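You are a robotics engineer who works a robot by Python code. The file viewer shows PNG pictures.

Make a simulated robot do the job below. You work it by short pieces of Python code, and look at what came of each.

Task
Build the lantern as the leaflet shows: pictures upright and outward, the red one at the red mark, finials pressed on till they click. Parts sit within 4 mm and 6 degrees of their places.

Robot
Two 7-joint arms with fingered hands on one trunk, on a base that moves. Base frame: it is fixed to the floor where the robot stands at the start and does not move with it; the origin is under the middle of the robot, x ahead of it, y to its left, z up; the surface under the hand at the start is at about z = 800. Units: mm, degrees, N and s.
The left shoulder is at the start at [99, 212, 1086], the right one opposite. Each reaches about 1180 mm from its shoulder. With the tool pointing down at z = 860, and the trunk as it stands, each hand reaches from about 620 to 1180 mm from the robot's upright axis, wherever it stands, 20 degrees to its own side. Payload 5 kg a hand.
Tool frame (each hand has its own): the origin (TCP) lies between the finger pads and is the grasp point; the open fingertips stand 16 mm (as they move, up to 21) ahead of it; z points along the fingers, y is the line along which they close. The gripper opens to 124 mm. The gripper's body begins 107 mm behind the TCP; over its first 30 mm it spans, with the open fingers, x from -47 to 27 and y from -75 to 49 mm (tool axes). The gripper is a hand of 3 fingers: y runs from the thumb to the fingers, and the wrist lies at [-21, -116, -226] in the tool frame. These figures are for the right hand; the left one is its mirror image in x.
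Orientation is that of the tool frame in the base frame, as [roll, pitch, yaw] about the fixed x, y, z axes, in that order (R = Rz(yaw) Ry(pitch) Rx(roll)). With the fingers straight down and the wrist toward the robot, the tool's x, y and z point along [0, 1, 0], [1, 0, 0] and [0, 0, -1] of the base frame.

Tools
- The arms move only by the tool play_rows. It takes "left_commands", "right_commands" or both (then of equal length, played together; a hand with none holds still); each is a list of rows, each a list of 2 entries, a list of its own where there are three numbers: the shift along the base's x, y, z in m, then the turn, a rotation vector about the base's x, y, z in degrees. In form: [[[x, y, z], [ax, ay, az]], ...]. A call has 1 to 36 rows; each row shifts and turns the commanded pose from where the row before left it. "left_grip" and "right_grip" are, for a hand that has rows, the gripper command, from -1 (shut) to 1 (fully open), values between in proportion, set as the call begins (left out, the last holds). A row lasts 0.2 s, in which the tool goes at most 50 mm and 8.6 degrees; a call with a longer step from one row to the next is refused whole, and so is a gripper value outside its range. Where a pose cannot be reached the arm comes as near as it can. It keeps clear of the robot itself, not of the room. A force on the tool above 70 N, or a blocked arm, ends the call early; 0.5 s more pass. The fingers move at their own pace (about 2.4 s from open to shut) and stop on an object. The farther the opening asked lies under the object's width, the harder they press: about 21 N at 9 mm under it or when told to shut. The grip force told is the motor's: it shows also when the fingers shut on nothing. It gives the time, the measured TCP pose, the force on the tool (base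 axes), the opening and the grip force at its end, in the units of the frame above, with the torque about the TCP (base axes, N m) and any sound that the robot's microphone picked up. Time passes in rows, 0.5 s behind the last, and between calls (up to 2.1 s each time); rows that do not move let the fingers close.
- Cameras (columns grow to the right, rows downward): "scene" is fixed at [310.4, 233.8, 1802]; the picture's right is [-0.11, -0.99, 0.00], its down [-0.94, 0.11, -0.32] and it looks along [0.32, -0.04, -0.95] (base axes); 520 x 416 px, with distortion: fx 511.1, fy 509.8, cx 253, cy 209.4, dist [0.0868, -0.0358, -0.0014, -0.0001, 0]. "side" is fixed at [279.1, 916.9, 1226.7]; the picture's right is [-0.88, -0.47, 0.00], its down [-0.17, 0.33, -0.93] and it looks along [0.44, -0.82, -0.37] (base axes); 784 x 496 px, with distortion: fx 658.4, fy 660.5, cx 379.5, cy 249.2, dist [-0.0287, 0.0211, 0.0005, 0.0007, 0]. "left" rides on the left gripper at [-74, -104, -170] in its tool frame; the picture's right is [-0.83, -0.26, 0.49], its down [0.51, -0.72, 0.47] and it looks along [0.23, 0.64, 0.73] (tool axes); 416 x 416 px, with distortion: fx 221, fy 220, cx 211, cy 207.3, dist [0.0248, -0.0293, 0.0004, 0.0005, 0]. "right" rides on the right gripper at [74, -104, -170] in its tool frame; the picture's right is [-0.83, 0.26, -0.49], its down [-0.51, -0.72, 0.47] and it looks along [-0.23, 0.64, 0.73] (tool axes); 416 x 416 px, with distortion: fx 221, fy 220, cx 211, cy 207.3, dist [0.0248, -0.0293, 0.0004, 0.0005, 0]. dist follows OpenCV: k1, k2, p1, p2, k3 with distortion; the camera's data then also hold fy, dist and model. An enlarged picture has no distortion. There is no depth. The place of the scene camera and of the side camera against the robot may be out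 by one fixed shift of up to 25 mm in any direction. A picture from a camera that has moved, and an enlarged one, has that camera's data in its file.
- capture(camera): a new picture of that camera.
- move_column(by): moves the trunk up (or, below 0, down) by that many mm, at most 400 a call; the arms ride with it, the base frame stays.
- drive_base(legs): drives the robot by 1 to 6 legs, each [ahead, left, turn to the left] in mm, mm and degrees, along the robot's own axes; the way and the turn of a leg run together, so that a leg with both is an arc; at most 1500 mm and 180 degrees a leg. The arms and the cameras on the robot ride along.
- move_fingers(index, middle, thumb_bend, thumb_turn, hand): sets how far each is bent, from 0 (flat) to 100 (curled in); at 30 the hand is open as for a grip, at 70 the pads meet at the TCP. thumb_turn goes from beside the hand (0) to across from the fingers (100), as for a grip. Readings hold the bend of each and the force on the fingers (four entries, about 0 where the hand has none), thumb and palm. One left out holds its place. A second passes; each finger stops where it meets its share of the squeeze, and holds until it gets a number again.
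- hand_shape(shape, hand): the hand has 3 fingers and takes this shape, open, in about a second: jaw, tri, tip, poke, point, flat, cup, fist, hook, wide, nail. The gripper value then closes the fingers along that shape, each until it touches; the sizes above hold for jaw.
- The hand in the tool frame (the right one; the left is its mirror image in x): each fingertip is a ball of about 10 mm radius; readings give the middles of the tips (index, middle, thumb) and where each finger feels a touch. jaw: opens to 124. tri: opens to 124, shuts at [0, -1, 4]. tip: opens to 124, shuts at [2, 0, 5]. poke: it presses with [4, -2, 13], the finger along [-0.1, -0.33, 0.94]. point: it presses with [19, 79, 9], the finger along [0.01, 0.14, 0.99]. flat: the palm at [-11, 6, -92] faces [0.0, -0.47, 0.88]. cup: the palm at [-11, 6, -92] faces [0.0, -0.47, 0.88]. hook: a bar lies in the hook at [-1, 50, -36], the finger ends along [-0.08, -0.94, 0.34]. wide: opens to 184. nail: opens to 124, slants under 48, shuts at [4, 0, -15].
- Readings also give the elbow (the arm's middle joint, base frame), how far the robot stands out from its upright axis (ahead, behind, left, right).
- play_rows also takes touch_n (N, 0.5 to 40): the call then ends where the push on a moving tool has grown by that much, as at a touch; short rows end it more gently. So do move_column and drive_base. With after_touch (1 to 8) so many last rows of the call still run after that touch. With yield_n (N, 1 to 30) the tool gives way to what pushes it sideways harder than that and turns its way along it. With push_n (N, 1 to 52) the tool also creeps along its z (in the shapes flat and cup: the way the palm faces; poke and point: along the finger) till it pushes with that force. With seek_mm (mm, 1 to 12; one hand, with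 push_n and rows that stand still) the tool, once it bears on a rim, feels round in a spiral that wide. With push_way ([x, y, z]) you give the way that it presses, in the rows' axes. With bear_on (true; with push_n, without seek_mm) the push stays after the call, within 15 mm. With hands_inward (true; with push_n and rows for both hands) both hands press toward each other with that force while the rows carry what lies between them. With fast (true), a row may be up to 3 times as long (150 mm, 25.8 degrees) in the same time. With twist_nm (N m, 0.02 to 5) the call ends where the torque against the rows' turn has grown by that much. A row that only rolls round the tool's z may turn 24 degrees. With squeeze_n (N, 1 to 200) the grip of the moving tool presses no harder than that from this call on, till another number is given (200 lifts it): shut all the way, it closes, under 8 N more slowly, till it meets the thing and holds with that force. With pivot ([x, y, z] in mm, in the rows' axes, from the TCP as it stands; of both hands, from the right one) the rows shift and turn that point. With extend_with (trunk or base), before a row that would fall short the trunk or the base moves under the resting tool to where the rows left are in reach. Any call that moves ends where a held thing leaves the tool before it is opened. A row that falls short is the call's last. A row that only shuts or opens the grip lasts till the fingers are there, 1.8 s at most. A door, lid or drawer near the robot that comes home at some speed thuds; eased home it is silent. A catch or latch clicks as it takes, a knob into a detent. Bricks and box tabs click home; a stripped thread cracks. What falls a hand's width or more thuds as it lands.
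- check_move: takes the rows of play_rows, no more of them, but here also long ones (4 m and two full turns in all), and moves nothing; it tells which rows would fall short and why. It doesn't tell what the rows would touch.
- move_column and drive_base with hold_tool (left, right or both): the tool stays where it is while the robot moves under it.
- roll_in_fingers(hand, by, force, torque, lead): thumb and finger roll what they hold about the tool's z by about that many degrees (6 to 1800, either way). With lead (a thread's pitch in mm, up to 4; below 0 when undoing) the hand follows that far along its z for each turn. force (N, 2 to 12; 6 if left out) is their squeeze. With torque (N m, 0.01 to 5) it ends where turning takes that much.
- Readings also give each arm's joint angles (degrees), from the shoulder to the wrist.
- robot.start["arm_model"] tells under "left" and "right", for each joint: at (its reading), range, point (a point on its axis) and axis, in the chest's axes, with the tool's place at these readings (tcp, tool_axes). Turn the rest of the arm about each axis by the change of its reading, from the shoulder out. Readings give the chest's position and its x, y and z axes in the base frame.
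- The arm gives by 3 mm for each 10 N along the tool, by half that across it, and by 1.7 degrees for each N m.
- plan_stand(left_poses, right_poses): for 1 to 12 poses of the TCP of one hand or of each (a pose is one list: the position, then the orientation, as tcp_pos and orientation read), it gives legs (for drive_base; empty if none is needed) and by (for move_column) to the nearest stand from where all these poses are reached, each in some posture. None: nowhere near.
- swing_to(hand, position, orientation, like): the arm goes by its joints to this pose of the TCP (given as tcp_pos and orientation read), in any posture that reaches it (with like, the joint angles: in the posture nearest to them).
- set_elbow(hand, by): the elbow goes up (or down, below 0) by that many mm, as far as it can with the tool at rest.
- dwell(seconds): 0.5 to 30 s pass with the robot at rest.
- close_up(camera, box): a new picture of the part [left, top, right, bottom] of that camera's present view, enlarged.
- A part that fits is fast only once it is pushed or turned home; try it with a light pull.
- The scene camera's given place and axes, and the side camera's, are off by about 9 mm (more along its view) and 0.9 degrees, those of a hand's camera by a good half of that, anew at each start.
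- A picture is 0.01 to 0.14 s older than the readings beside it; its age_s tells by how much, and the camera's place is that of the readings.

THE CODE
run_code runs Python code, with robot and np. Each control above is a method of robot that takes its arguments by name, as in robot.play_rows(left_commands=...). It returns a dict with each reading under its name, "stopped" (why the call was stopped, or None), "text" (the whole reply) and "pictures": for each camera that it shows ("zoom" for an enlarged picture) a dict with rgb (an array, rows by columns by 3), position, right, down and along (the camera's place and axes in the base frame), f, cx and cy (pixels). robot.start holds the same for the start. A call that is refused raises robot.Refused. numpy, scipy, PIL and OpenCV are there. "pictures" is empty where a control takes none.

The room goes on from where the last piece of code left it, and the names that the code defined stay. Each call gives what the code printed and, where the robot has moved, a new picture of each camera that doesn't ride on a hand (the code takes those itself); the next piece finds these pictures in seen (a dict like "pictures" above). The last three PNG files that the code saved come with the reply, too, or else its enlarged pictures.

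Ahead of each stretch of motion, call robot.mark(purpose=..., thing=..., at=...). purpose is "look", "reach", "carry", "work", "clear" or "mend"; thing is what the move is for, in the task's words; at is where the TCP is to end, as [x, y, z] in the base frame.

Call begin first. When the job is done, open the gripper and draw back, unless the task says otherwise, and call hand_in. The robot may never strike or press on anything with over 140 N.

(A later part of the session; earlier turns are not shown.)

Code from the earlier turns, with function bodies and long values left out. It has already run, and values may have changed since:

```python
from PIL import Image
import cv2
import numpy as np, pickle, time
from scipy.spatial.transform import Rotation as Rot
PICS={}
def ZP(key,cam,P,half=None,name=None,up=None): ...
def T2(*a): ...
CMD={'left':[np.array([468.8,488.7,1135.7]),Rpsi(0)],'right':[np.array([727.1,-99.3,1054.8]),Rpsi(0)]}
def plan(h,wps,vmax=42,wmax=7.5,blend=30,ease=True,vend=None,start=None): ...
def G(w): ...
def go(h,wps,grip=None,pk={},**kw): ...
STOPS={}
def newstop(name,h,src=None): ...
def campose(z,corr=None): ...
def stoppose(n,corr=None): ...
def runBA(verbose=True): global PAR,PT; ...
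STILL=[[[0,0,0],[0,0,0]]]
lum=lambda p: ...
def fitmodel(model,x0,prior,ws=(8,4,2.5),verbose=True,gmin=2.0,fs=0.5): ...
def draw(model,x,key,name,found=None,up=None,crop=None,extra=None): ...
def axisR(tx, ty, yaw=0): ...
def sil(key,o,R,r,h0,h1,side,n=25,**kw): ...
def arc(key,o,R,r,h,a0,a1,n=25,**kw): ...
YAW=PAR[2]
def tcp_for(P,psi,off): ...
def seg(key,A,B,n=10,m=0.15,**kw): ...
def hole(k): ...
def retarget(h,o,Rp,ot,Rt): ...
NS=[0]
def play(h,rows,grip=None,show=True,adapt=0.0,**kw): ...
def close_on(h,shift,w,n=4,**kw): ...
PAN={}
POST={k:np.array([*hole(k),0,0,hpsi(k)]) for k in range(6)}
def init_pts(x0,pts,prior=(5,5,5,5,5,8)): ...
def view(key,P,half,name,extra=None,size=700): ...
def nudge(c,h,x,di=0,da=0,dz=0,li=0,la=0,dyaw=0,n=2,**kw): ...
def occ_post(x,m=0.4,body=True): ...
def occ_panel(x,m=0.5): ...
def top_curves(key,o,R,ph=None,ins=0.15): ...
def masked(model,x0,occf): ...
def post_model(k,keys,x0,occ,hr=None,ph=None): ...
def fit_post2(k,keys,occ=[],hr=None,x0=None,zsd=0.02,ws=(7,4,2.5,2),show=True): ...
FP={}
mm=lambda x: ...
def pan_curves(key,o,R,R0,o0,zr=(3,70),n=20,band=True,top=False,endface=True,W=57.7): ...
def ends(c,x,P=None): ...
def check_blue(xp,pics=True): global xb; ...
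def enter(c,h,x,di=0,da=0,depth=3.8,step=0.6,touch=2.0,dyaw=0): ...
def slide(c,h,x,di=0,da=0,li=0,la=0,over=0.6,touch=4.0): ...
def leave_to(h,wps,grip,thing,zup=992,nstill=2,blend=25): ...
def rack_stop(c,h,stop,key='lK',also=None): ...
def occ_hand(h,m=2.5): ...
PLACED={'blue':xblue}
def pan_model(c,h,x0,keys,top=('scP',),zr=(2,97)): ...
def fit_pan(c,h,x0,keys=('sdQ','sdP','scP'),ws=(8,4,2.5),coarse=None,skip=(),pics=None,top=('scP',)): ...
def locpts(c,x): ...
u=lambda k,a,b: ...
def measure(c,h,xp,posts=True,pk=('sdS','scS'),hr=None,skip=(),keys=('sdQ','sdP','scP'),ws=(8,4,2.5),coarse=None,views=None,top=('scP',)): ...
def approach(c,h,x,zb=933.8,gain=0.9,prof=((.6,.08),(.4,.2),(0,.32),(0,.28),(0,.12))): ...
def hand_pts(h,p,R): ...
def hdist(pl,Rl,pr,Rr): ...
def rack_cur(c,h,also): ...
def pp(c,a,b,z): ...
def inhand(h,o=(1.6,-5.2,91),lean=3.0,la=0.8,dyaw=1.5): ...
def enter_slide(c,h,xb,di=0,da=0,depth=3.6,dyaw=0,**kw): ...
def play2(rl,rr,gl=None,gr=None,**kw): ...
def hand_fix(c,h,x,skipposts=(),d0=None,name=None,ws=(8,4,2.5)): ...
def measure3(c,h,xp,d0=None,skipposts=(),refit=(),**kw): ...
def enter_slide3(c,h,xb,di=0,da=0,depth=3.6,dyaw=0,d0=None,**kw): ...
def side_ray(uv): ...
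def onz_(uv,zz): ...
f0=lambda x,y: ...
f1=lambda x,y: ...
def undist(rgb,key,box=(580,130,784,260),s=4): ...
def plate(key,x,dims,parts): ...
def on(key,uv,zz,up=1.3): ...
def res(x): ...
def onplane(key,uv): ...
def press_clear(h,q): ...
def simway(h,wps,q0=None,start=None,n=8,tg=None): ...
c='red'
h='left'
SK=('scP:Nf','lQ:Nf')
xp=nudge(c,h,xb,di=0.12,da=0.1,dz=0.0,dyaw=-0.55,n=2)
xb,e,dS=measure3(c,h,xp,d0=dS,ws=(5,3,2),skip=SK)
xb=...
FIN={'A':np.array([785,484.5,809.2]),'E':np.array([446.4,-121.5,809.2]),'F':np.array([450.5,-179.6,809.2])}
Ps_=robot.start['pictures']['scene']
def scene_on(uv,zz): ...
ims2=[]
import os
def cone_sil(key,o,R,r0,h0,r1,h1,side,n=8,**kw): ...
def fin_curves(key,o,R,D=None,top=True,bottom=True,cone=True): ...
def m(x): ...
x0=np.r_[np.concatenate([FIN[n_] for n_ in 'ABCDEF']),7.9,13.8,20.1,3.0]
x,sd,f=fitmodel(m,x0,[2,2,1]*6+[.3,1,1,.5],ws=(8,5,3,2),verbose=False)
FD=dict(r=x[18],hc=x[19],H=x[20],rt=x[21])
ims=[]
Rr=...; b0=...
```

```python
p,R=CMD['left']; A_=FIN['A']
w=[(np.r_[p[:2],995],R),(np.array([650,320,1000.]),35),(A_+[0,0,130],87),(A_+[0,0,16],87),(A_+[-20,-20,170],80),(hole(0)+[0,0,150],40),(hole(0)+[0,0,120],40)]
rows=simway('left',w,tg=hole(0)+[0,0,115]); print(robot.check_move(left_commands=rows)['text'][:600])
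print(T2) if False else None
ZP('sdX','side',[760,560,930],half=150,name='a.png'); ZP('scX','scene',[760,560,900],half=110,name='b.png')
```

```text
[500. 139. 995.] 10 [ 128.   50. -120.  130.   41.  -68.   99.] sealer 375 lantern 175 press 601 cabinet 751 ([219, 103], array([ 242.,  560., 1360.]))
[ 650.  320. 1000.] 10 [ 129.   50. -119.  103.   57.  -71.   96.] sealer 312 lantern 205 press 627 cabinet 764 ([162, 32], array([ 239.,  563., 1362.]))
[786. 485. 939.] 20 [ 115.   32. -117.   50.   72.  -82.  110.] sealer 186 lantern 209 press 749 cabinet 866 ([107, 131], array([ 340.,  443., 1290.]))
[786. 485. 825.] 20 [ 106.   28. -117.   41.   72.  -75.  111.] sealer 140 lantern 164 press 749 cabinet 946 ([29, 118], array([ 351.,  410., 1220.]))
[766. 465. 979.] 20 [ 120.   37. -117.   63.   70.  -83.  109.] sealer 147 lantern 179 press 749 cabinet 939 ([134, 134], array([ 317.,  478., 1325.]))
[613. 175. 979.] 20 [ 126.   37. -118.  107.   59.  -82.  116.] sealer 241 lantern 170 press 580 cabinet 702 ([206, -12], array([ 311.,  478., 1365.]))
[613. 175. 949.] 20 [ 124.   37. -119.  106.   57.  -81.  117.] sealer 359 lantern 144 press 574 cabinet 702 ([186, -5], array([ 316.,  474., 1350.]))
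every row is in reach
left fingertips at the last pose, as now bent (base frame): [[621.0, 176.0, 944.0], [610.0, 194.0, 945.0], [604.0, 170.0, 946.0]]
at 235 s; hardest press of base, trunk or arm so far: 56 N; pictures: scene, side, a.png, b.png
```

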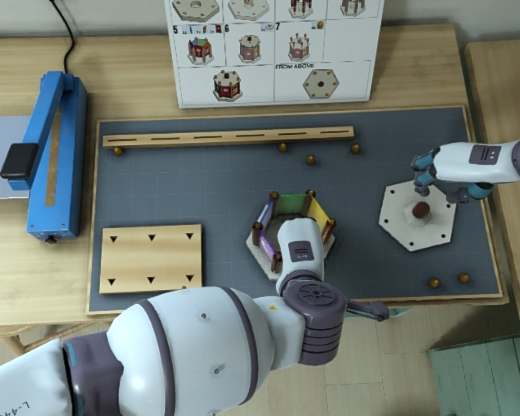

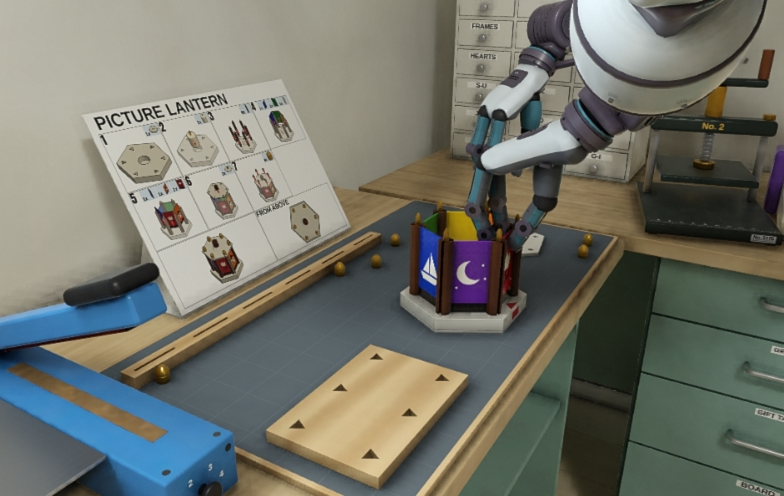

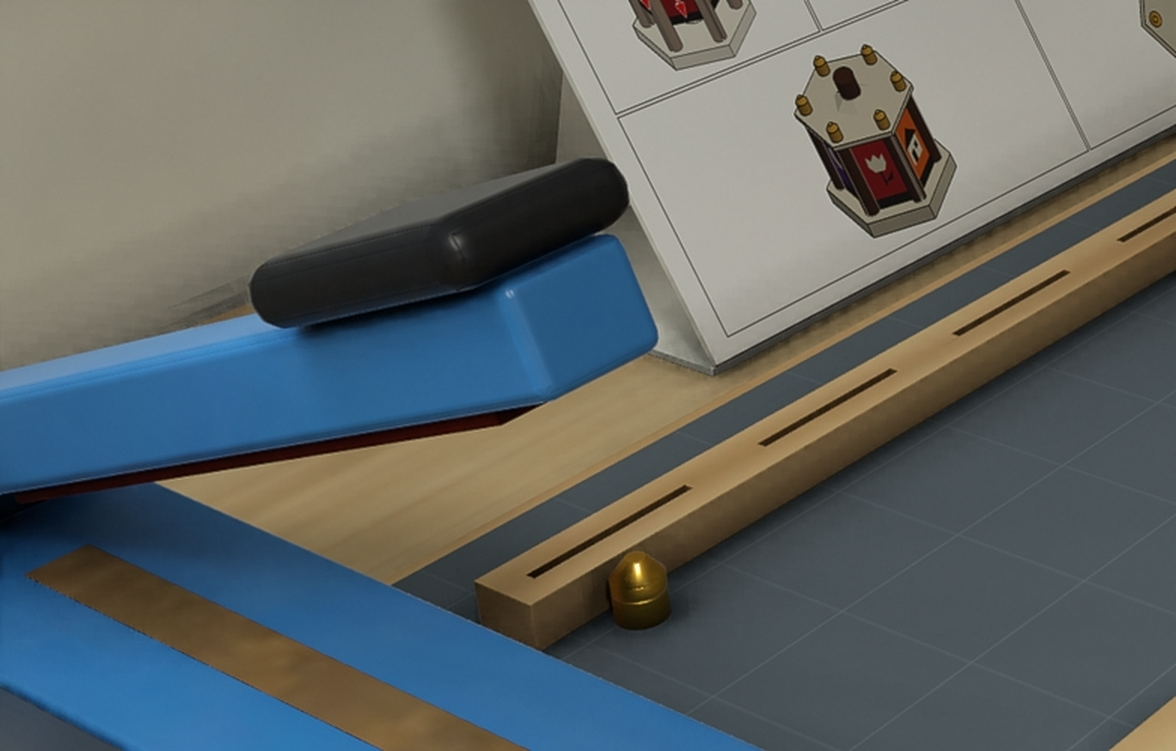

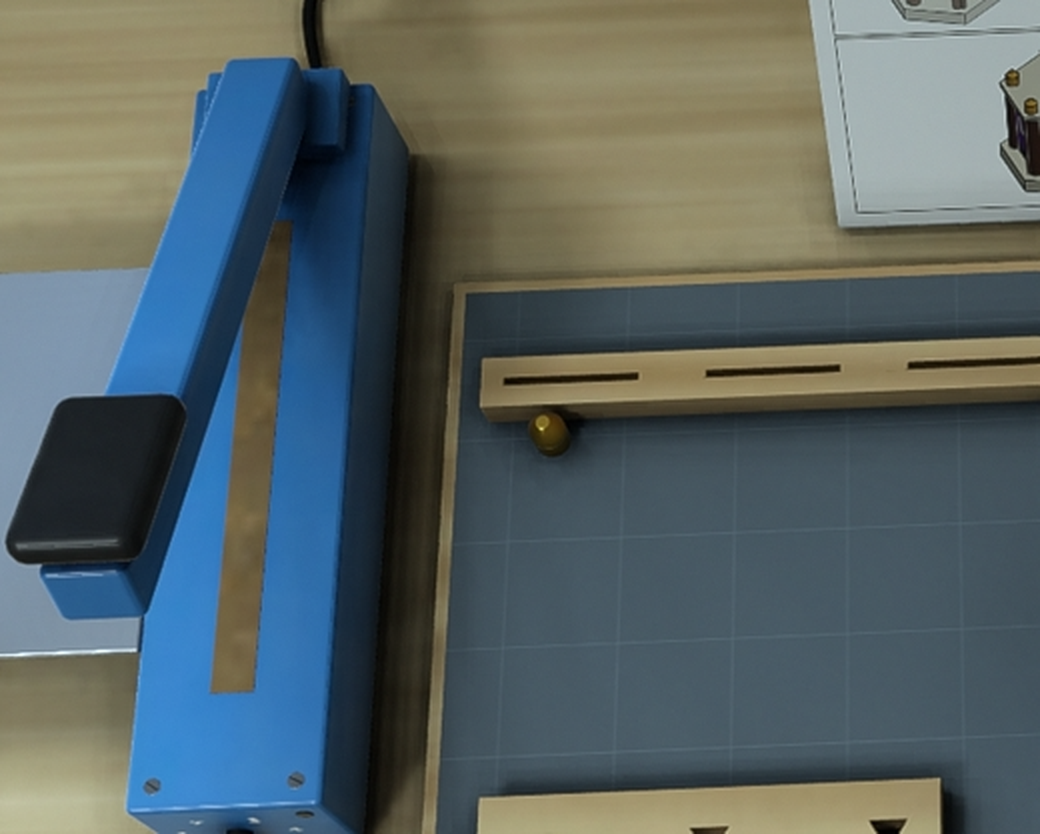

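```python
print('leaflet',T2(('sdX',(617,117)),('scX',(834,38))),T2(('sdX',(715,368)),('scX',(838,226))))
p,R=CMD['left']
gk=tcp_for([PAR[6],PAR[7],838.0],60,[-3.5,1.2,4]); simway('right',[(gk,60)])
robot.mark(purpose='clear',thing='red picture panel',at=(p+[0,0,75]).tolist())
r=play('left',STILL,grip=G(26)); print(r['left_finger forces'],r['left_fingertips'])
rl,_,_=plan('left',[(np.r_[p[:2],995],R),(np.array([650,320,1000.]),35),(A_+[0,0,120],87)],blend=25)
rr,_,_=plan('right',[(gk,60)],vmax=20); print(len(rl),len(rr))
robot.mark(purpose='reach',thing='lid',at=gk.tolist())
r=play2(rl,STILL*(len(rl)-len(rr))+rr,gr=G(52)); print(press_clear('right',r['right_joint angles']),r['right_fingertips'])
s=newstop('K1','right'); ZP('rK','right',[PAR[6],PAR[7],825],half=85,name='a.png'); PICS['rK']['stop']=s
ZP('scL','scene',[PAR[6],PAR[7],825],half=55,name='b.png'); ZP('scS','scene',[555,145,885],half=54,name='c.png'); ZP('sdS','side',[545,145,890],half=80)
```

```text
leaflet (array([930.32, 340.75, 887.37]), array([0.17, 0.17])) (array([885.09, 352.41, 804.54]), array([0.1, 0.1]))
[ 585. -118.  842.] 20 [ 117.   43. -124.   97.  100.  -22.  -14.] sealer 760 lantern 275 press 73 cabinet 112 ([284, 157], array([ 294., -512., 1298.]))
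t=236.8 stopped=None
 left pos [499.8, 142.2, 919.7] ori [174.6, 2.0, 92.6] F [-0.2, 0.5, -0.1] T [0.0, -0.01, -0.02] w 27.7 gf 0.0 q [120.9, 48.6, -122.3, 127.5, 31.4, -66.2, 102.8]
  meas-cmd [ 0.13  3.07 -0.17] [-0.1  -0.17 -0.13]
[0.1, 0.1, 0.1, 0.0, 0.0, 0.0] [[-7.7, 22.3, 4.7], [16.3, 21.5, 4.0], [0.0, -24.4, 3.1]]
17 8
t=240.8 stopped=None
 left pos [786.3, 487.4, 929.1] ori [179.9, -0.1, 176.9] F [0.3, -0.1, -0.6] T [0.02, 0.0, 0.02] w 27.9 gf 0.1 q [114.7, 32.4, -116.9, 50.3, 71.7, -81.8, 110.1]
t=240.8 stopped=None
 right pos [584.9, -119.7, 842.7] ori [180.0, 0.0, 150.0] F [-0.5, 0.1, 0.5] T [-0.01, -0.01, -0.04] w 51.7 gf 0.1 q [117.3, 43.2, -123.6, 97.5, 99.2, -22.7, -14.1]
left meas-cmd [0.56 2.4  0.04] [0.0, 0.0, 0.1, 0.1, 0.0, 0.0] [341.3, 443.7, 1288.4]
right meas-cmd [-0.11 -1.27  0.7 ] [0.1, 0.0, 0.0, 0.0, 0.1, 0.0] [292.5, -515.0, 1296.5]
(np.float64(68.53637481148124), np.float64(110.69952054245465)) [[9.4, 34.3, 5.4], [-15.7, 35.9, 4.9], [-0.4, -37.2, 2.5]]
at 241 s; hardest press of base, trunk or arm so far: 56 N; pictures: scene, side, a.png, b.png, c.png
```

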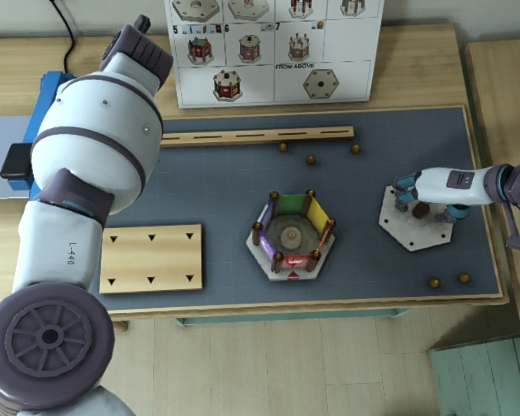

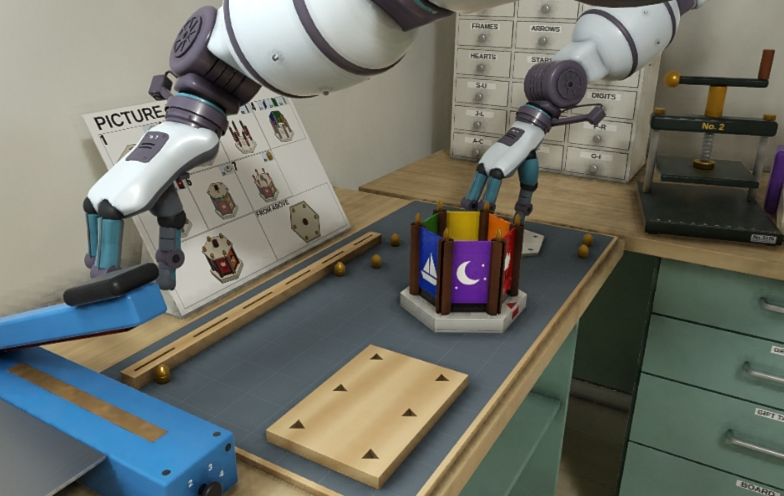

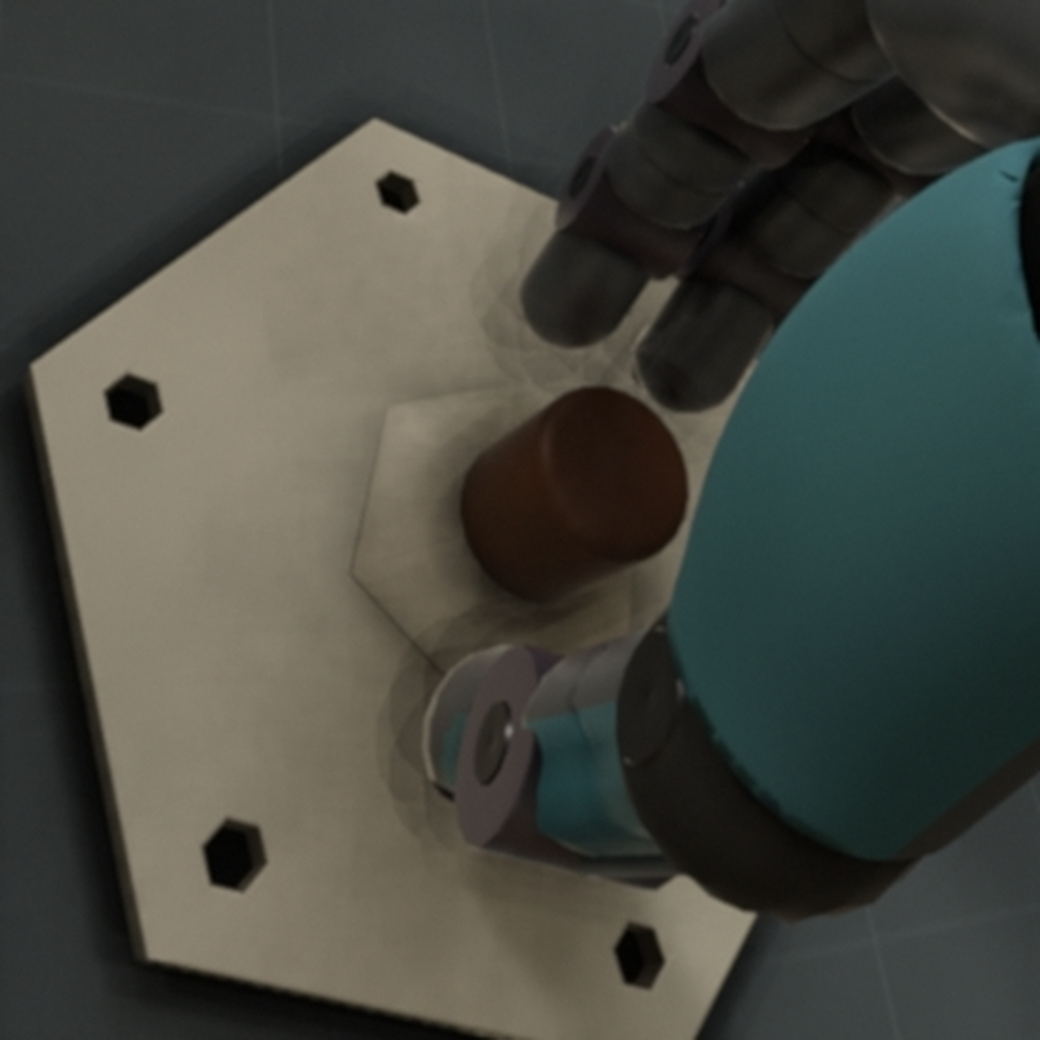

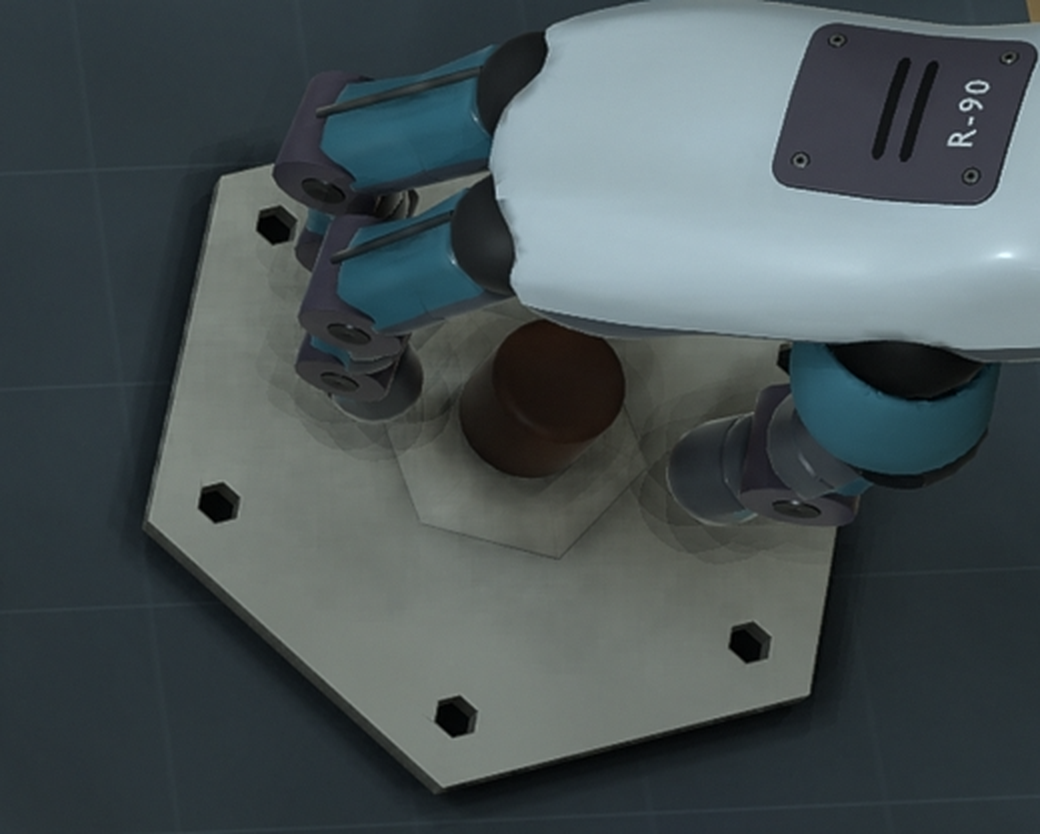

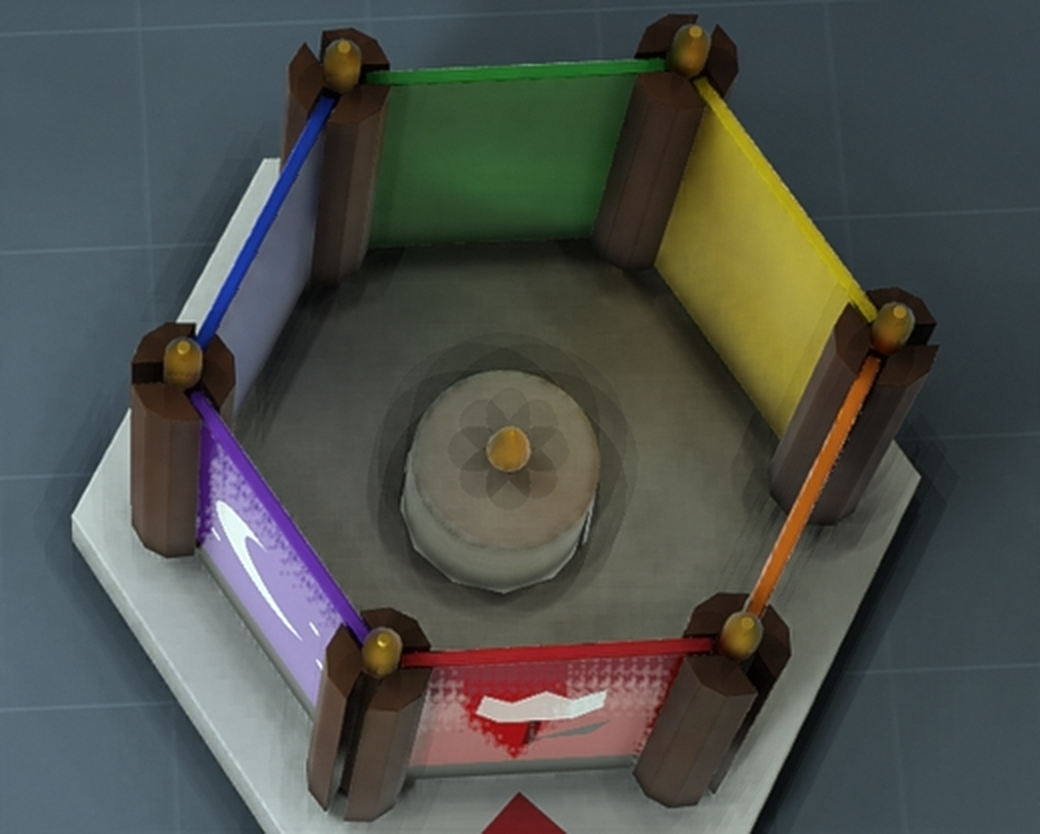

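```python
LR,LH,LT=82.26,66.15,6.0
def lid_curves(key,x,R0=None,o0=None,holes=True,bottom=False,hrot=0):
    R=axisR(*x[3:6]); o=x[:3]; R0=R if R0 is None else R0; o0=o if o0 is None else o0; c_=(campose(PICS[key])[0]-o0)@R0; out=[]
    V=lambda k,r_,zz:o+R@[r_*np.cos(np.radians(30+60*k)),r_*np.sin(np.radians(30+60*k)),zz]
    for k in range(6):
        a=np.radians(60+60*k); vis=c_[0]*np.cos(a)+c_[1]*np.sin(a)>LR*.866
        out.append(seg(key,V(k,LR,0),V(k+1,LR,0),20,0.06,nm='e%d'%k,ws=0.6 if vis else 1))
        if vis and bottom: out.append(seg(key,V(k,LR,-LT),V(k+1,LR,-LT),20,0.06,nm='b%d'%k,ws=.6))
        if holes:
            cH=V(k,LH,0); W=[cH+R@[4.8*np.cos(np.radians(hrot+30+60*j)),4.8*np.sin(np.radians(hrot+30+60*j)),0] for j in range(7)]
            for j in range(6): out.append(seg(key,W[j+1],W[j],3,0.25,nm='h%d'%k,fn=lum,pol=-1 if False else 0,along=1,ws=.6))
    return out
def lid_model(x0,keys,h=None,extra=[],**kw):
    R0=axisR(*x0[3:6]); o0=np.array(x0[:3]); occ=(occ_hand(h,4) if h else [])+[('cyl',o0,R0[:,2],15.5,0,35)]+extra
    return masked(lambda x: sum([lid_curves(k,x,R0,o0,**kw) for k in keys],[]),x0,lambda cc:occ)
xl=np.array([PAR[6],PAR[7],815.27,0,0,PAR[8]])
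m=lid_model(xl,('scL',),'right'); xl,sd,f=fitmodel(m,xl,[1,1,.01,.01,.01,1],ws=(6,3,2),verbose=False); print(xl); draw(m,xl,'scL','b.png',up=1.5)
st=STOPS['K1']; st['d'][:]=0; fixed=lid_model(xl,('rK',),'right')(xl)
def m2(d): st['d'][:]=d; return fixed
d,sd,f=fitmodel(m2,np.array([-1.5,0,0,-.3,.3,0]),[1.5,1.5,1.5,.3,.3,.3],ws=(10,6,3,2),verbose=False); m2(d); print(d,sd); draw(m2,d,'rK','a.png',up=1.5)
pq,Rq=stoppose('K1'); print('knob in tool',(np.r_[xl[:2],838]-pq)@Rq)
for nm,a,b in (('index',(574,293),(378,378)),('thumb',(484,728),(718,470))):
    X,e=T2(('rK',a),('scL',b)); print(nm,X,e,'knob - tip in tool axes',(np.r_[xl[:2],838]-X)@Rq)
ZP('sdS','side',[545,145,890],half=80)
occ=sum([occ_panel(v,.5) for v in PLACED.values()],[])
for k in range(6):
    xx,m=fit_post2(k,('sdS','scS'),occ,x0=POST[k])
    if np.abs(xx[:2]-hole(k)[:2]).max()<1.2: FP[k]=xx; POST[k]=xx.copy()
```

```text
[ 588.74 -119.22  815.27    0.     -0.      8.71]
[-2.74 -0.78 -0.08 -0.16 -0.13  0.01] [0.12 0.07 0.27 0.19 0.2  0.05]
knob in tool [-5.06  4.39  4.63]
index [595.77 -85.01 839.42] [0.08 0.08] knob - tip in tool axes [-11.   -33.14   1.5 ]
thumb [ 567.91 -152.14  837.07] [1.57 1.57] knob - tip in tool axes [-1.59 38.92 -0.98]
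post 0 foot [-0.31  0.63  0.02] top [-0.24  0.39  0.02] yaw err -1.0 sd lean [0.06 0.06]
post 1 foot [-0.25  0.03 -0.1 ] top [-0.37  0.27 -0.1 ] yaw err 1.1 sd lean [0.05 0.05]
post 2 foot [-0.33  0.11  0.06] top [-0.1  -0.17  0.05] yaw err -0.3 sd lean [0.04 0.05]
post 3 foot [ 0.17  0.06 -0.02] top [ 0.04  0.14 -0.02] yaw err 0.7 sd lean [0.05 0.08]
post 4 foot [0.21 0.11 0.05] top [ 0.34 -0.02  0.05] yaw err 1.0 sd lean [0.12 0.09]
post 5 foot [ 0.16  0.58 -0.05] top [ 0.17  0.11 -0.05] yaw err 1.2 sd lean [0.15 0.35]
at 241 s; hardest press of base, trunk or arm so far: 56 N; pictures: b.png, a.png
```

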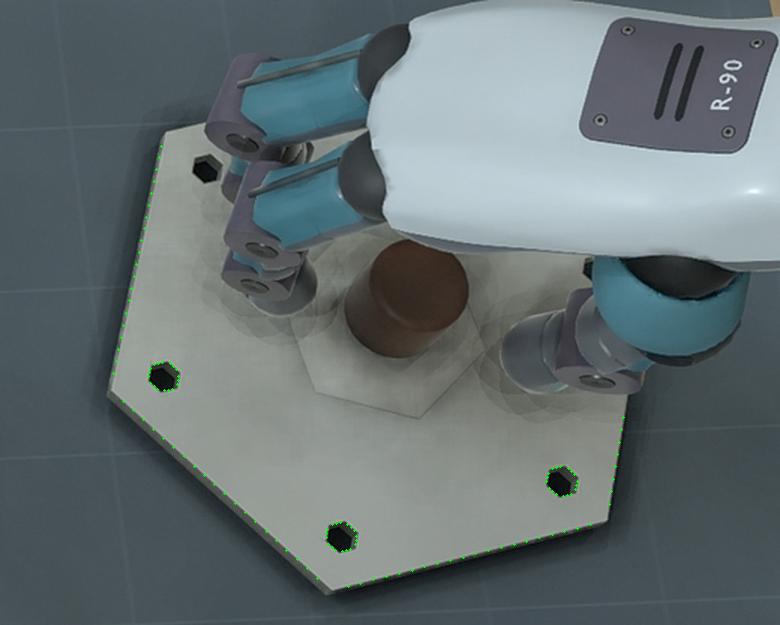

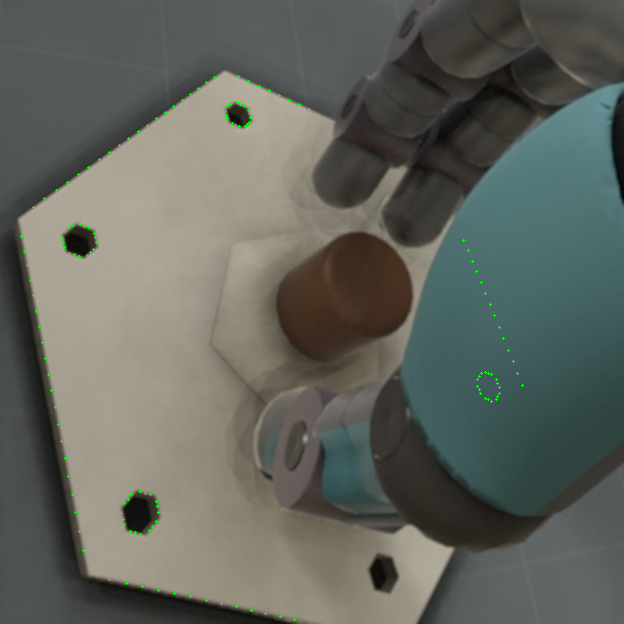

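```python
h='right'
r=close_on(h,[-1.2,0.7,0],14,n=8); ff=r['right_finger forces']
assert min(ff[0],ff[1])>2 and ff[4]>6
ZP('scL','scene',[PAR[6],PAR[7],825],half=55)
m=lid_model(xl,('scL',),'right'); xl2,sd,f=fitmodel(m,xl,[2,2,.01,.01,.01,2],ws=(10,6,3,2),verbose=False); print(xl2-xl); draw(m,xl2,'scL','b.png',up=1.5)
tops=np.array([POST[k][:3]+axisR(*POST[k][3:6])@[0,0,110] for k in range(6)]); LC=tops.mean(0)
LY=np.mean([((np.degrees(np.arctan2(*(tops[k]-LC)[[1,0]]))-30-60*k+180)%360-180) for k in range(6)]); print(LC,LY)
pt,Rt=retarget(h,xl2[:3],axisR(0,0,xl2[5]),[LC[0],LC[1],952+LT],axisR(0,0,LY)); p,R=CMD[h]
Rm_=Rot.from_rotvec([0,0,(LY-xl2[5])*.5],degrees=True).as_matrix()@R
w=[(p+[0,0,50],R),(np.array([p[0]-8,p[1]+45,pt[2]+10]),Rm_),(pt+[0,0,22],Rt),(pt,Rt)]
simway(h,w,tg=[500,150,945])
rows,Pk,Rk=plan(h,w,blend=25); print(np.round(Pk-p+[xl2[0],xl2[1],809.2]))
```

```text
t=242.6 stopped=None
 right pos [583.8, -119.1, 842.9] ori [180.0, 0.0, 150.0] F [0.3, 1.5, -0.4] T [0.05, -0.01, -0.02] w 20.5 gf 12.1 q [117.4, 43.2, -123.8, 97.7, 98.8, -22.6, -13.6]
  meas-cmd [-0.01 -1.37  0.9 ] [-0.  0. -0.]
[[9.4, 16.9, 4.9], [-15.2, 18.9, 4.4], [-0.4, -20.8, 3.4]] [6.3, 4.9, 0.0, 0.0, 9.5, 0.1] [[3.2, 11.1, 5.1], [-10.8, 14.1, 5.3], [-2.1, -12.5, 3.9]]
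[-0.58 -1.49 -0.    0.   -0.    0.17]
[554.5 145.3 939.2] -2.8176947252575295
[ 584. -118.  892.] 20 [ 122.   45. -123.  100.  100.  -26.  -13.] sealer 760 lantern 277 press 72 cabinet 110 ([368, 350], array([ 284., -524., 1320.]))
[576. -73. 995.] 20 [ 133.   42. -124.  107.   93.  -29.    8.] sealer 740 lantern 299 press 100 cabinet 113 ([380, 313], array([ 283., -508., 1393.]))
[ 551.  149. 1007.] 20 [ 132.   19. -120.  104.   73.  -34.   50.] sealer 542 lantern 217 press 179 cabinet 127 ([255, 88], array([ 366., -333., 1421.]))
[551. 149. 985.] 20 [ 130.   18. -121.  103.   70.  -34.   52.] sealer 534 lantern 196 press 259 cabinet 226 ([234, 85], array([ 370., -330., 1407.]))
[[ 588. -121.  809.]
 [ 588. -121.  823.]
 [ 588. -120.  849.]
 [ 586. -109.  885.]
 [ 583.  -94.  920.]
 [ 581.  -78.  954.]
 [ 576.  -42.  964.]
 [ 572.   -5.  966.]
 [ 568.   33.  968.]
 [ 564.   71.  970.]
 [ 559.  109.  972.]
 [ 556.  137.  972.]
 [ 555.  146.  960.]
 [ 555.  146.  952.]]
at 243 s; hardest press of base, trunk or arm so far: 56 N; pictures: scene, side, b.png
```

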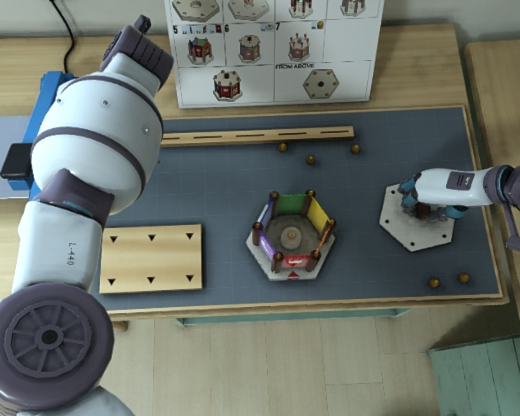

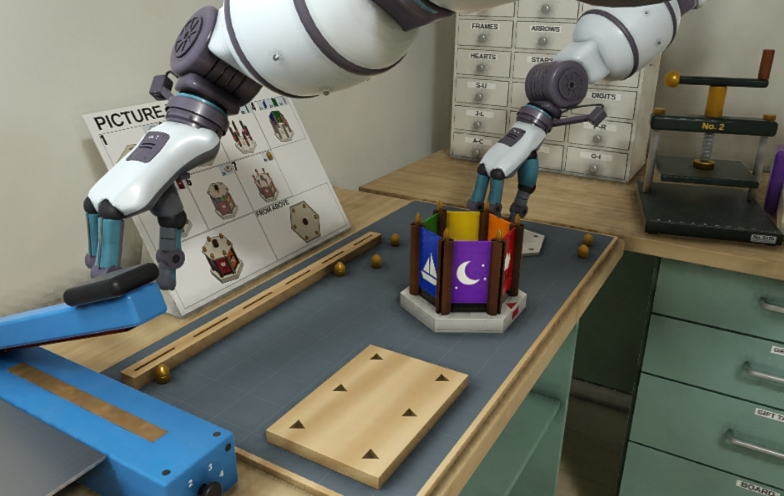

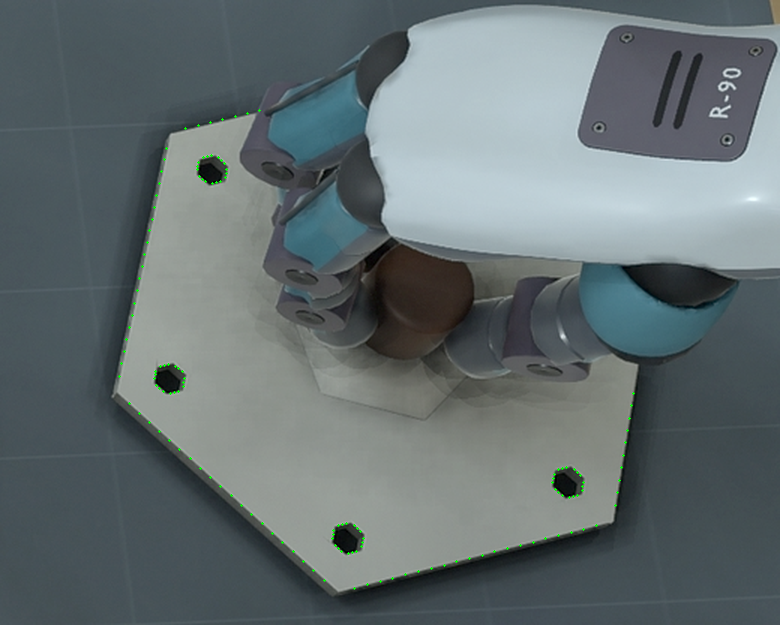

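```python
robot.mark(purpose='carry',thing='lid',at=(pt-[0,0,21]).tolist())
r=go(h,w,pk=dict(blend=25)); print(r['right_finger forces'],r['right_fingertips'],r['right_elbow'])
def lid_shots():
    ZP('scL','scene',[*LC[:2],945],half=60); ZP('sdL','side',[*LC[:2],945],half=80)
    NS[0]+=1; s=newstop('L%d'%NS[0],'right'); ZP('rK','right',[*LC[:2],945],half=95); PICS['rK']['stop']=s
lid_shots(); xp=np.array([LC[0],LC[1],958,0,0,LY])
m=lid_model(xp,('scL','sdL','rK'),'right',bottom=True)
draw(m,xp,'scL','a.png'); draw(m,xp,'sdL','b.png'); draw(m,xp,'rK','c.png',up=1.5)
```

```text
t=246.4 stopped=None
 right pos [550.4, 148.7, 984.6] ori [179.9, -0.1, 138.5] F [0.4, 0.3, -2.3] T [0.0, 0.0, -0.01] w 19.2 gf 12.5 q [127.9, 19.8, -117.4, 103.2, 69.5, -36.2, 49.6]
  meas-cmd [-0.45 -0.4  -0.13] [0.14 0.01 0.19]
[6.2, 4.2, 0.0, 0.0, 9.5, 0.0] [[8.6, 16.3, 5.0], [-15.2, 18.9, 4.4], [-0.4, -20.8, 3.4]] [373.2, -337.6, 1386.4]
at 246 s; hardest press of base, trunk or arm so far: 56 N; pictures: scene, side, a.png, b.png, c.png
```

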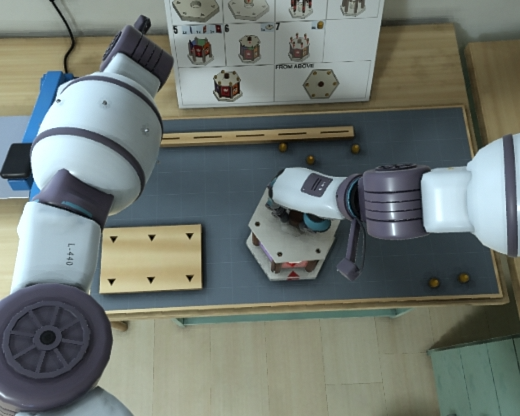

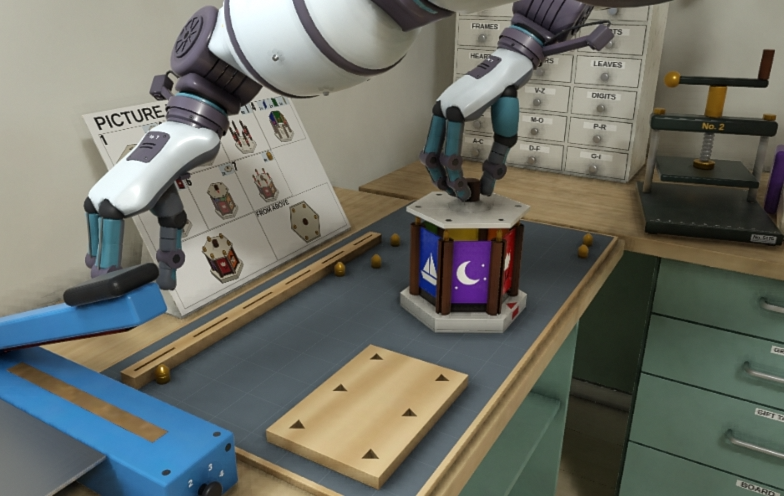

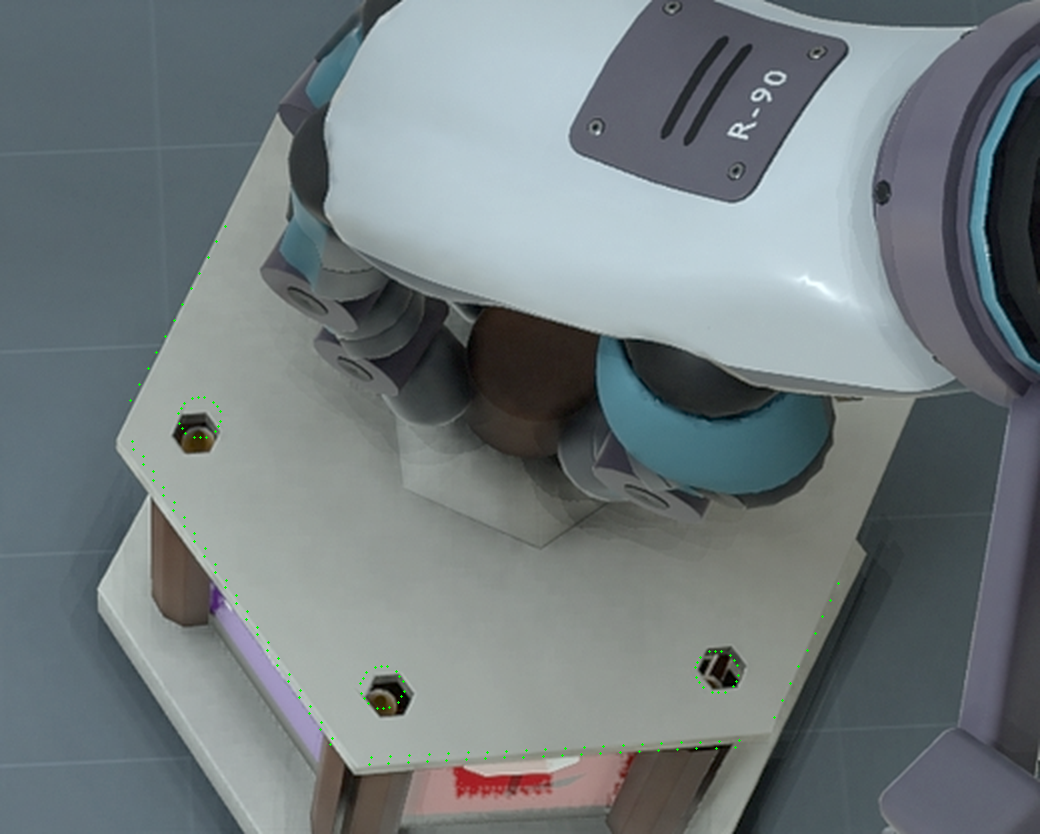

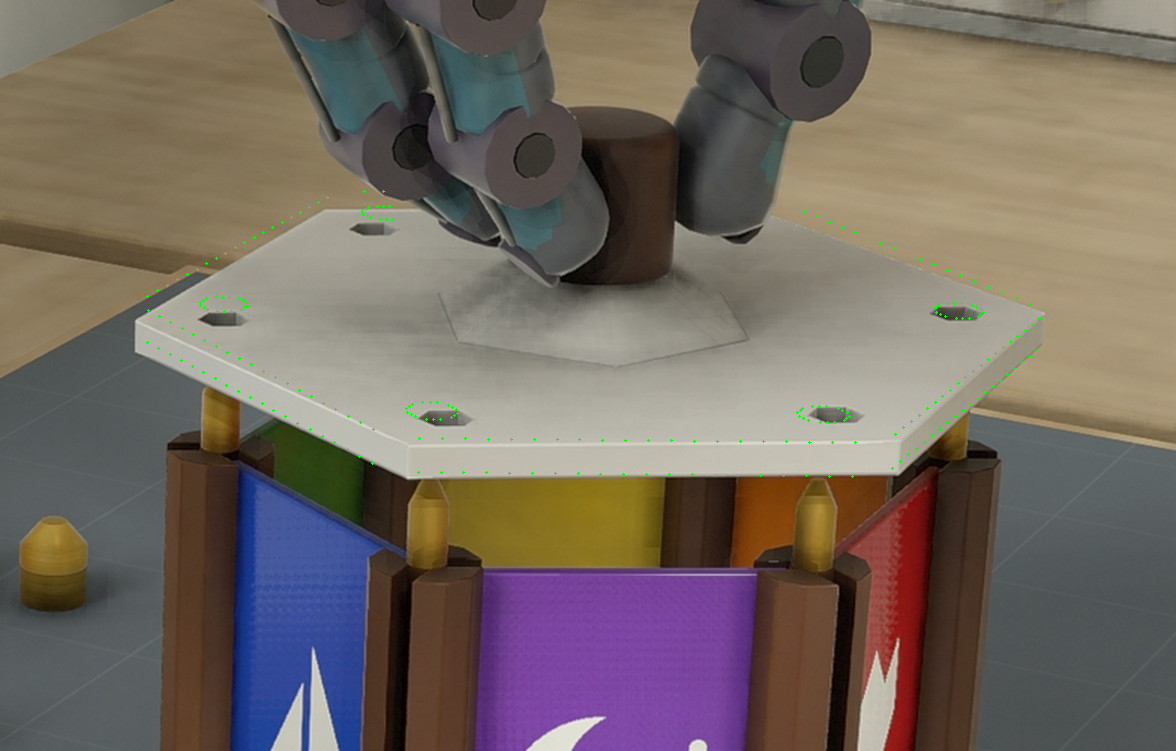

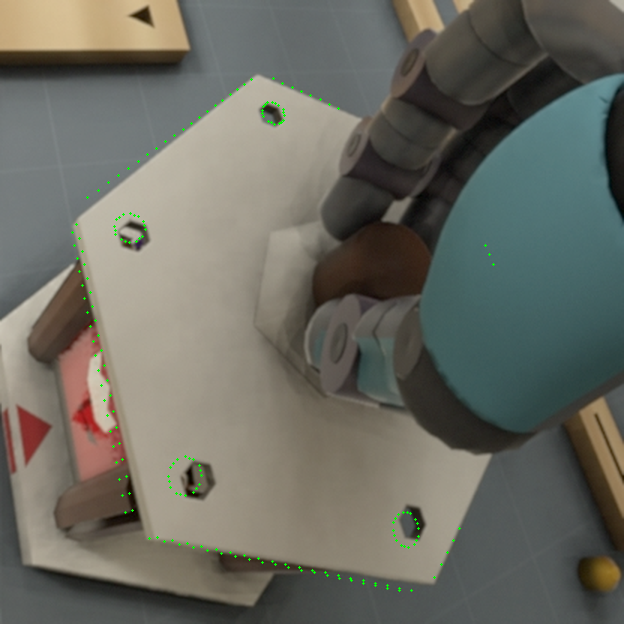

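```python
HV=lambda k,r_=LH,zz=0:[r_*np.cos(np.radians(30+60*k)),r_*np.sin(np.radians(30+60*k)),zz]
x0=init_pts(xp,[('sdL',HV(0),(221,319)),('sdL',HV(1),(443,418)),('sdL',HV(2),(835,414)),('sdL',HV(3),(956,313)),('sdL',HV(5),(372,229)),('scL',HV(1),(196,433)),('scL',HV(2),(390,695)),('scL',HV(3),(722,668))])
def fit_lid(x0,h='right',ws=(5,3,2),pics=True):
    m=lid_model(x0,('scL','sdL'),h,bottom=True); x,sd,f=fitmodel(m,x0,[2,2,2,2,2,2],ws=ws,verbose=False)
    R=axisR(*x[3:6]); print('lid',x,'off',x[:2]-LC[:2],'yaw err %.2f'%(x[5]-LY))
    for k in range(6): print('   hole',k,x[:3]+R@HV(k,LH,-LT)-np.r_[tops[k][:2],0])
    if pics: draw(m,x,'scL','a.png',up=1.5); draw(m,x,'sdL','b.png')
    return x
xl=fit_lid(x0)
```

```text
init [554.31 146.37 956.73   0.81  -0.74  -0.58] res 1.1
lid [554.08 146.38 956.73   0.73  -0.87  -0.53] off [-0.42  1.08] yaw err 2.29
   hole 0 [ -1.62   3.46 950.48]
   hole 1 [ -3.02   1.09 951.72]
   hole 2 [ -1.97  -0.97 951.97]
   hole 3 [  0.79  -1.42 950.97]
   hole 4 [  2.     1.2  949.74]
   hole 5 [  0.84   3.65 949.49]
at 246 s; hardest press of base, trunk or arm so far: 56 N; pictures: a.png, b.png
```

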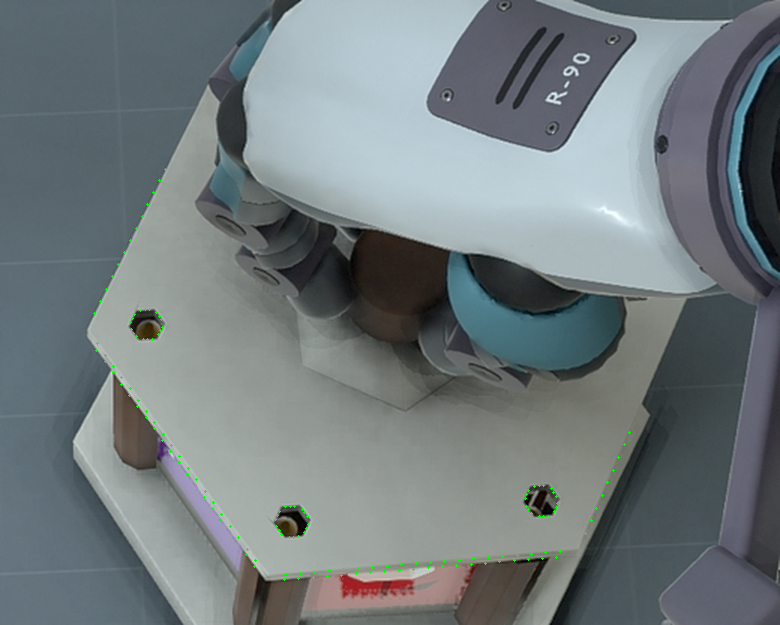

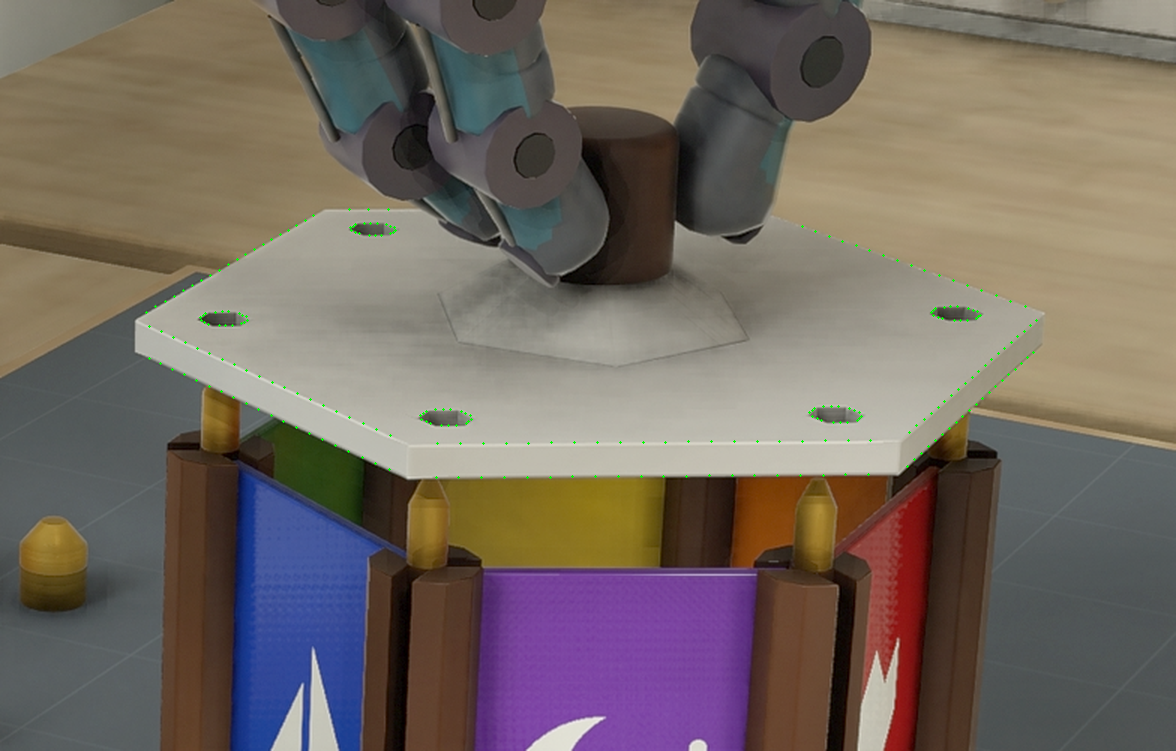

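```python
p,R=CMD[h]; pt,Rt=retarget(h,xl[:3],axisR(*xl[3:6]),[LC[0],LC[1]+0.1,944+LT],axisR(0,0,LY)); d=pt-p; wv=Rot.from_matrix(Rt@R.T).as_rotvec(degrees=True)
rows=[[(d*[f,f,g]/1000).tolist(),(wv*f).tolist()] for f,g in ((.5,.1),(.5,.2),(0,.25),(0,.25),(0,.2))]
r=play(h,rows,touch_n=3); print(r['right_finger forces'])
lid_shots(); xl=fit_lid(np.array([LC[0],LC[1],950,0,0,LY]),ws=(8,5,3,2))
```

```text
t=248.7 stopped=None
 right pos [551.5, 148.8, 976.7] ori [180.0, 1.0, 136.0] F [-0.4, -0.6, -1.6] T [0.02, 0.04, -0.01] w 18.0 gf 9.7 q [127.3, 19.3, -117.2, 103.7, 65.4, -38.7, 54.5]
  meas-cmd [ 0.46  0.12 -1.21] [ 0.2  -0.02 -0.01]
[5.8, 4.9, 0.1, 0.1, 8.5, 0.0]
lid [555.21 145.54 950.11  -0.42   0.83  -3.86] off [0.71 0.24] yaw err -1.05
   hole 0 [  1.42  -0.96 944.12]
   hole 1 [  2.08  -0.07 943.18]
   hole 2 [  1.33   1.27 943.17]
   hole 3 [  0.24   0.97 944.09]
   hole 4 [ -0.6    0.33 945.03]
   hole 5 [  0.04  -0.62 945.05]
at 249 s; hardest press of base, trunk or arm so far: 56 N; pictures: scene, side, a.png, b.png
```

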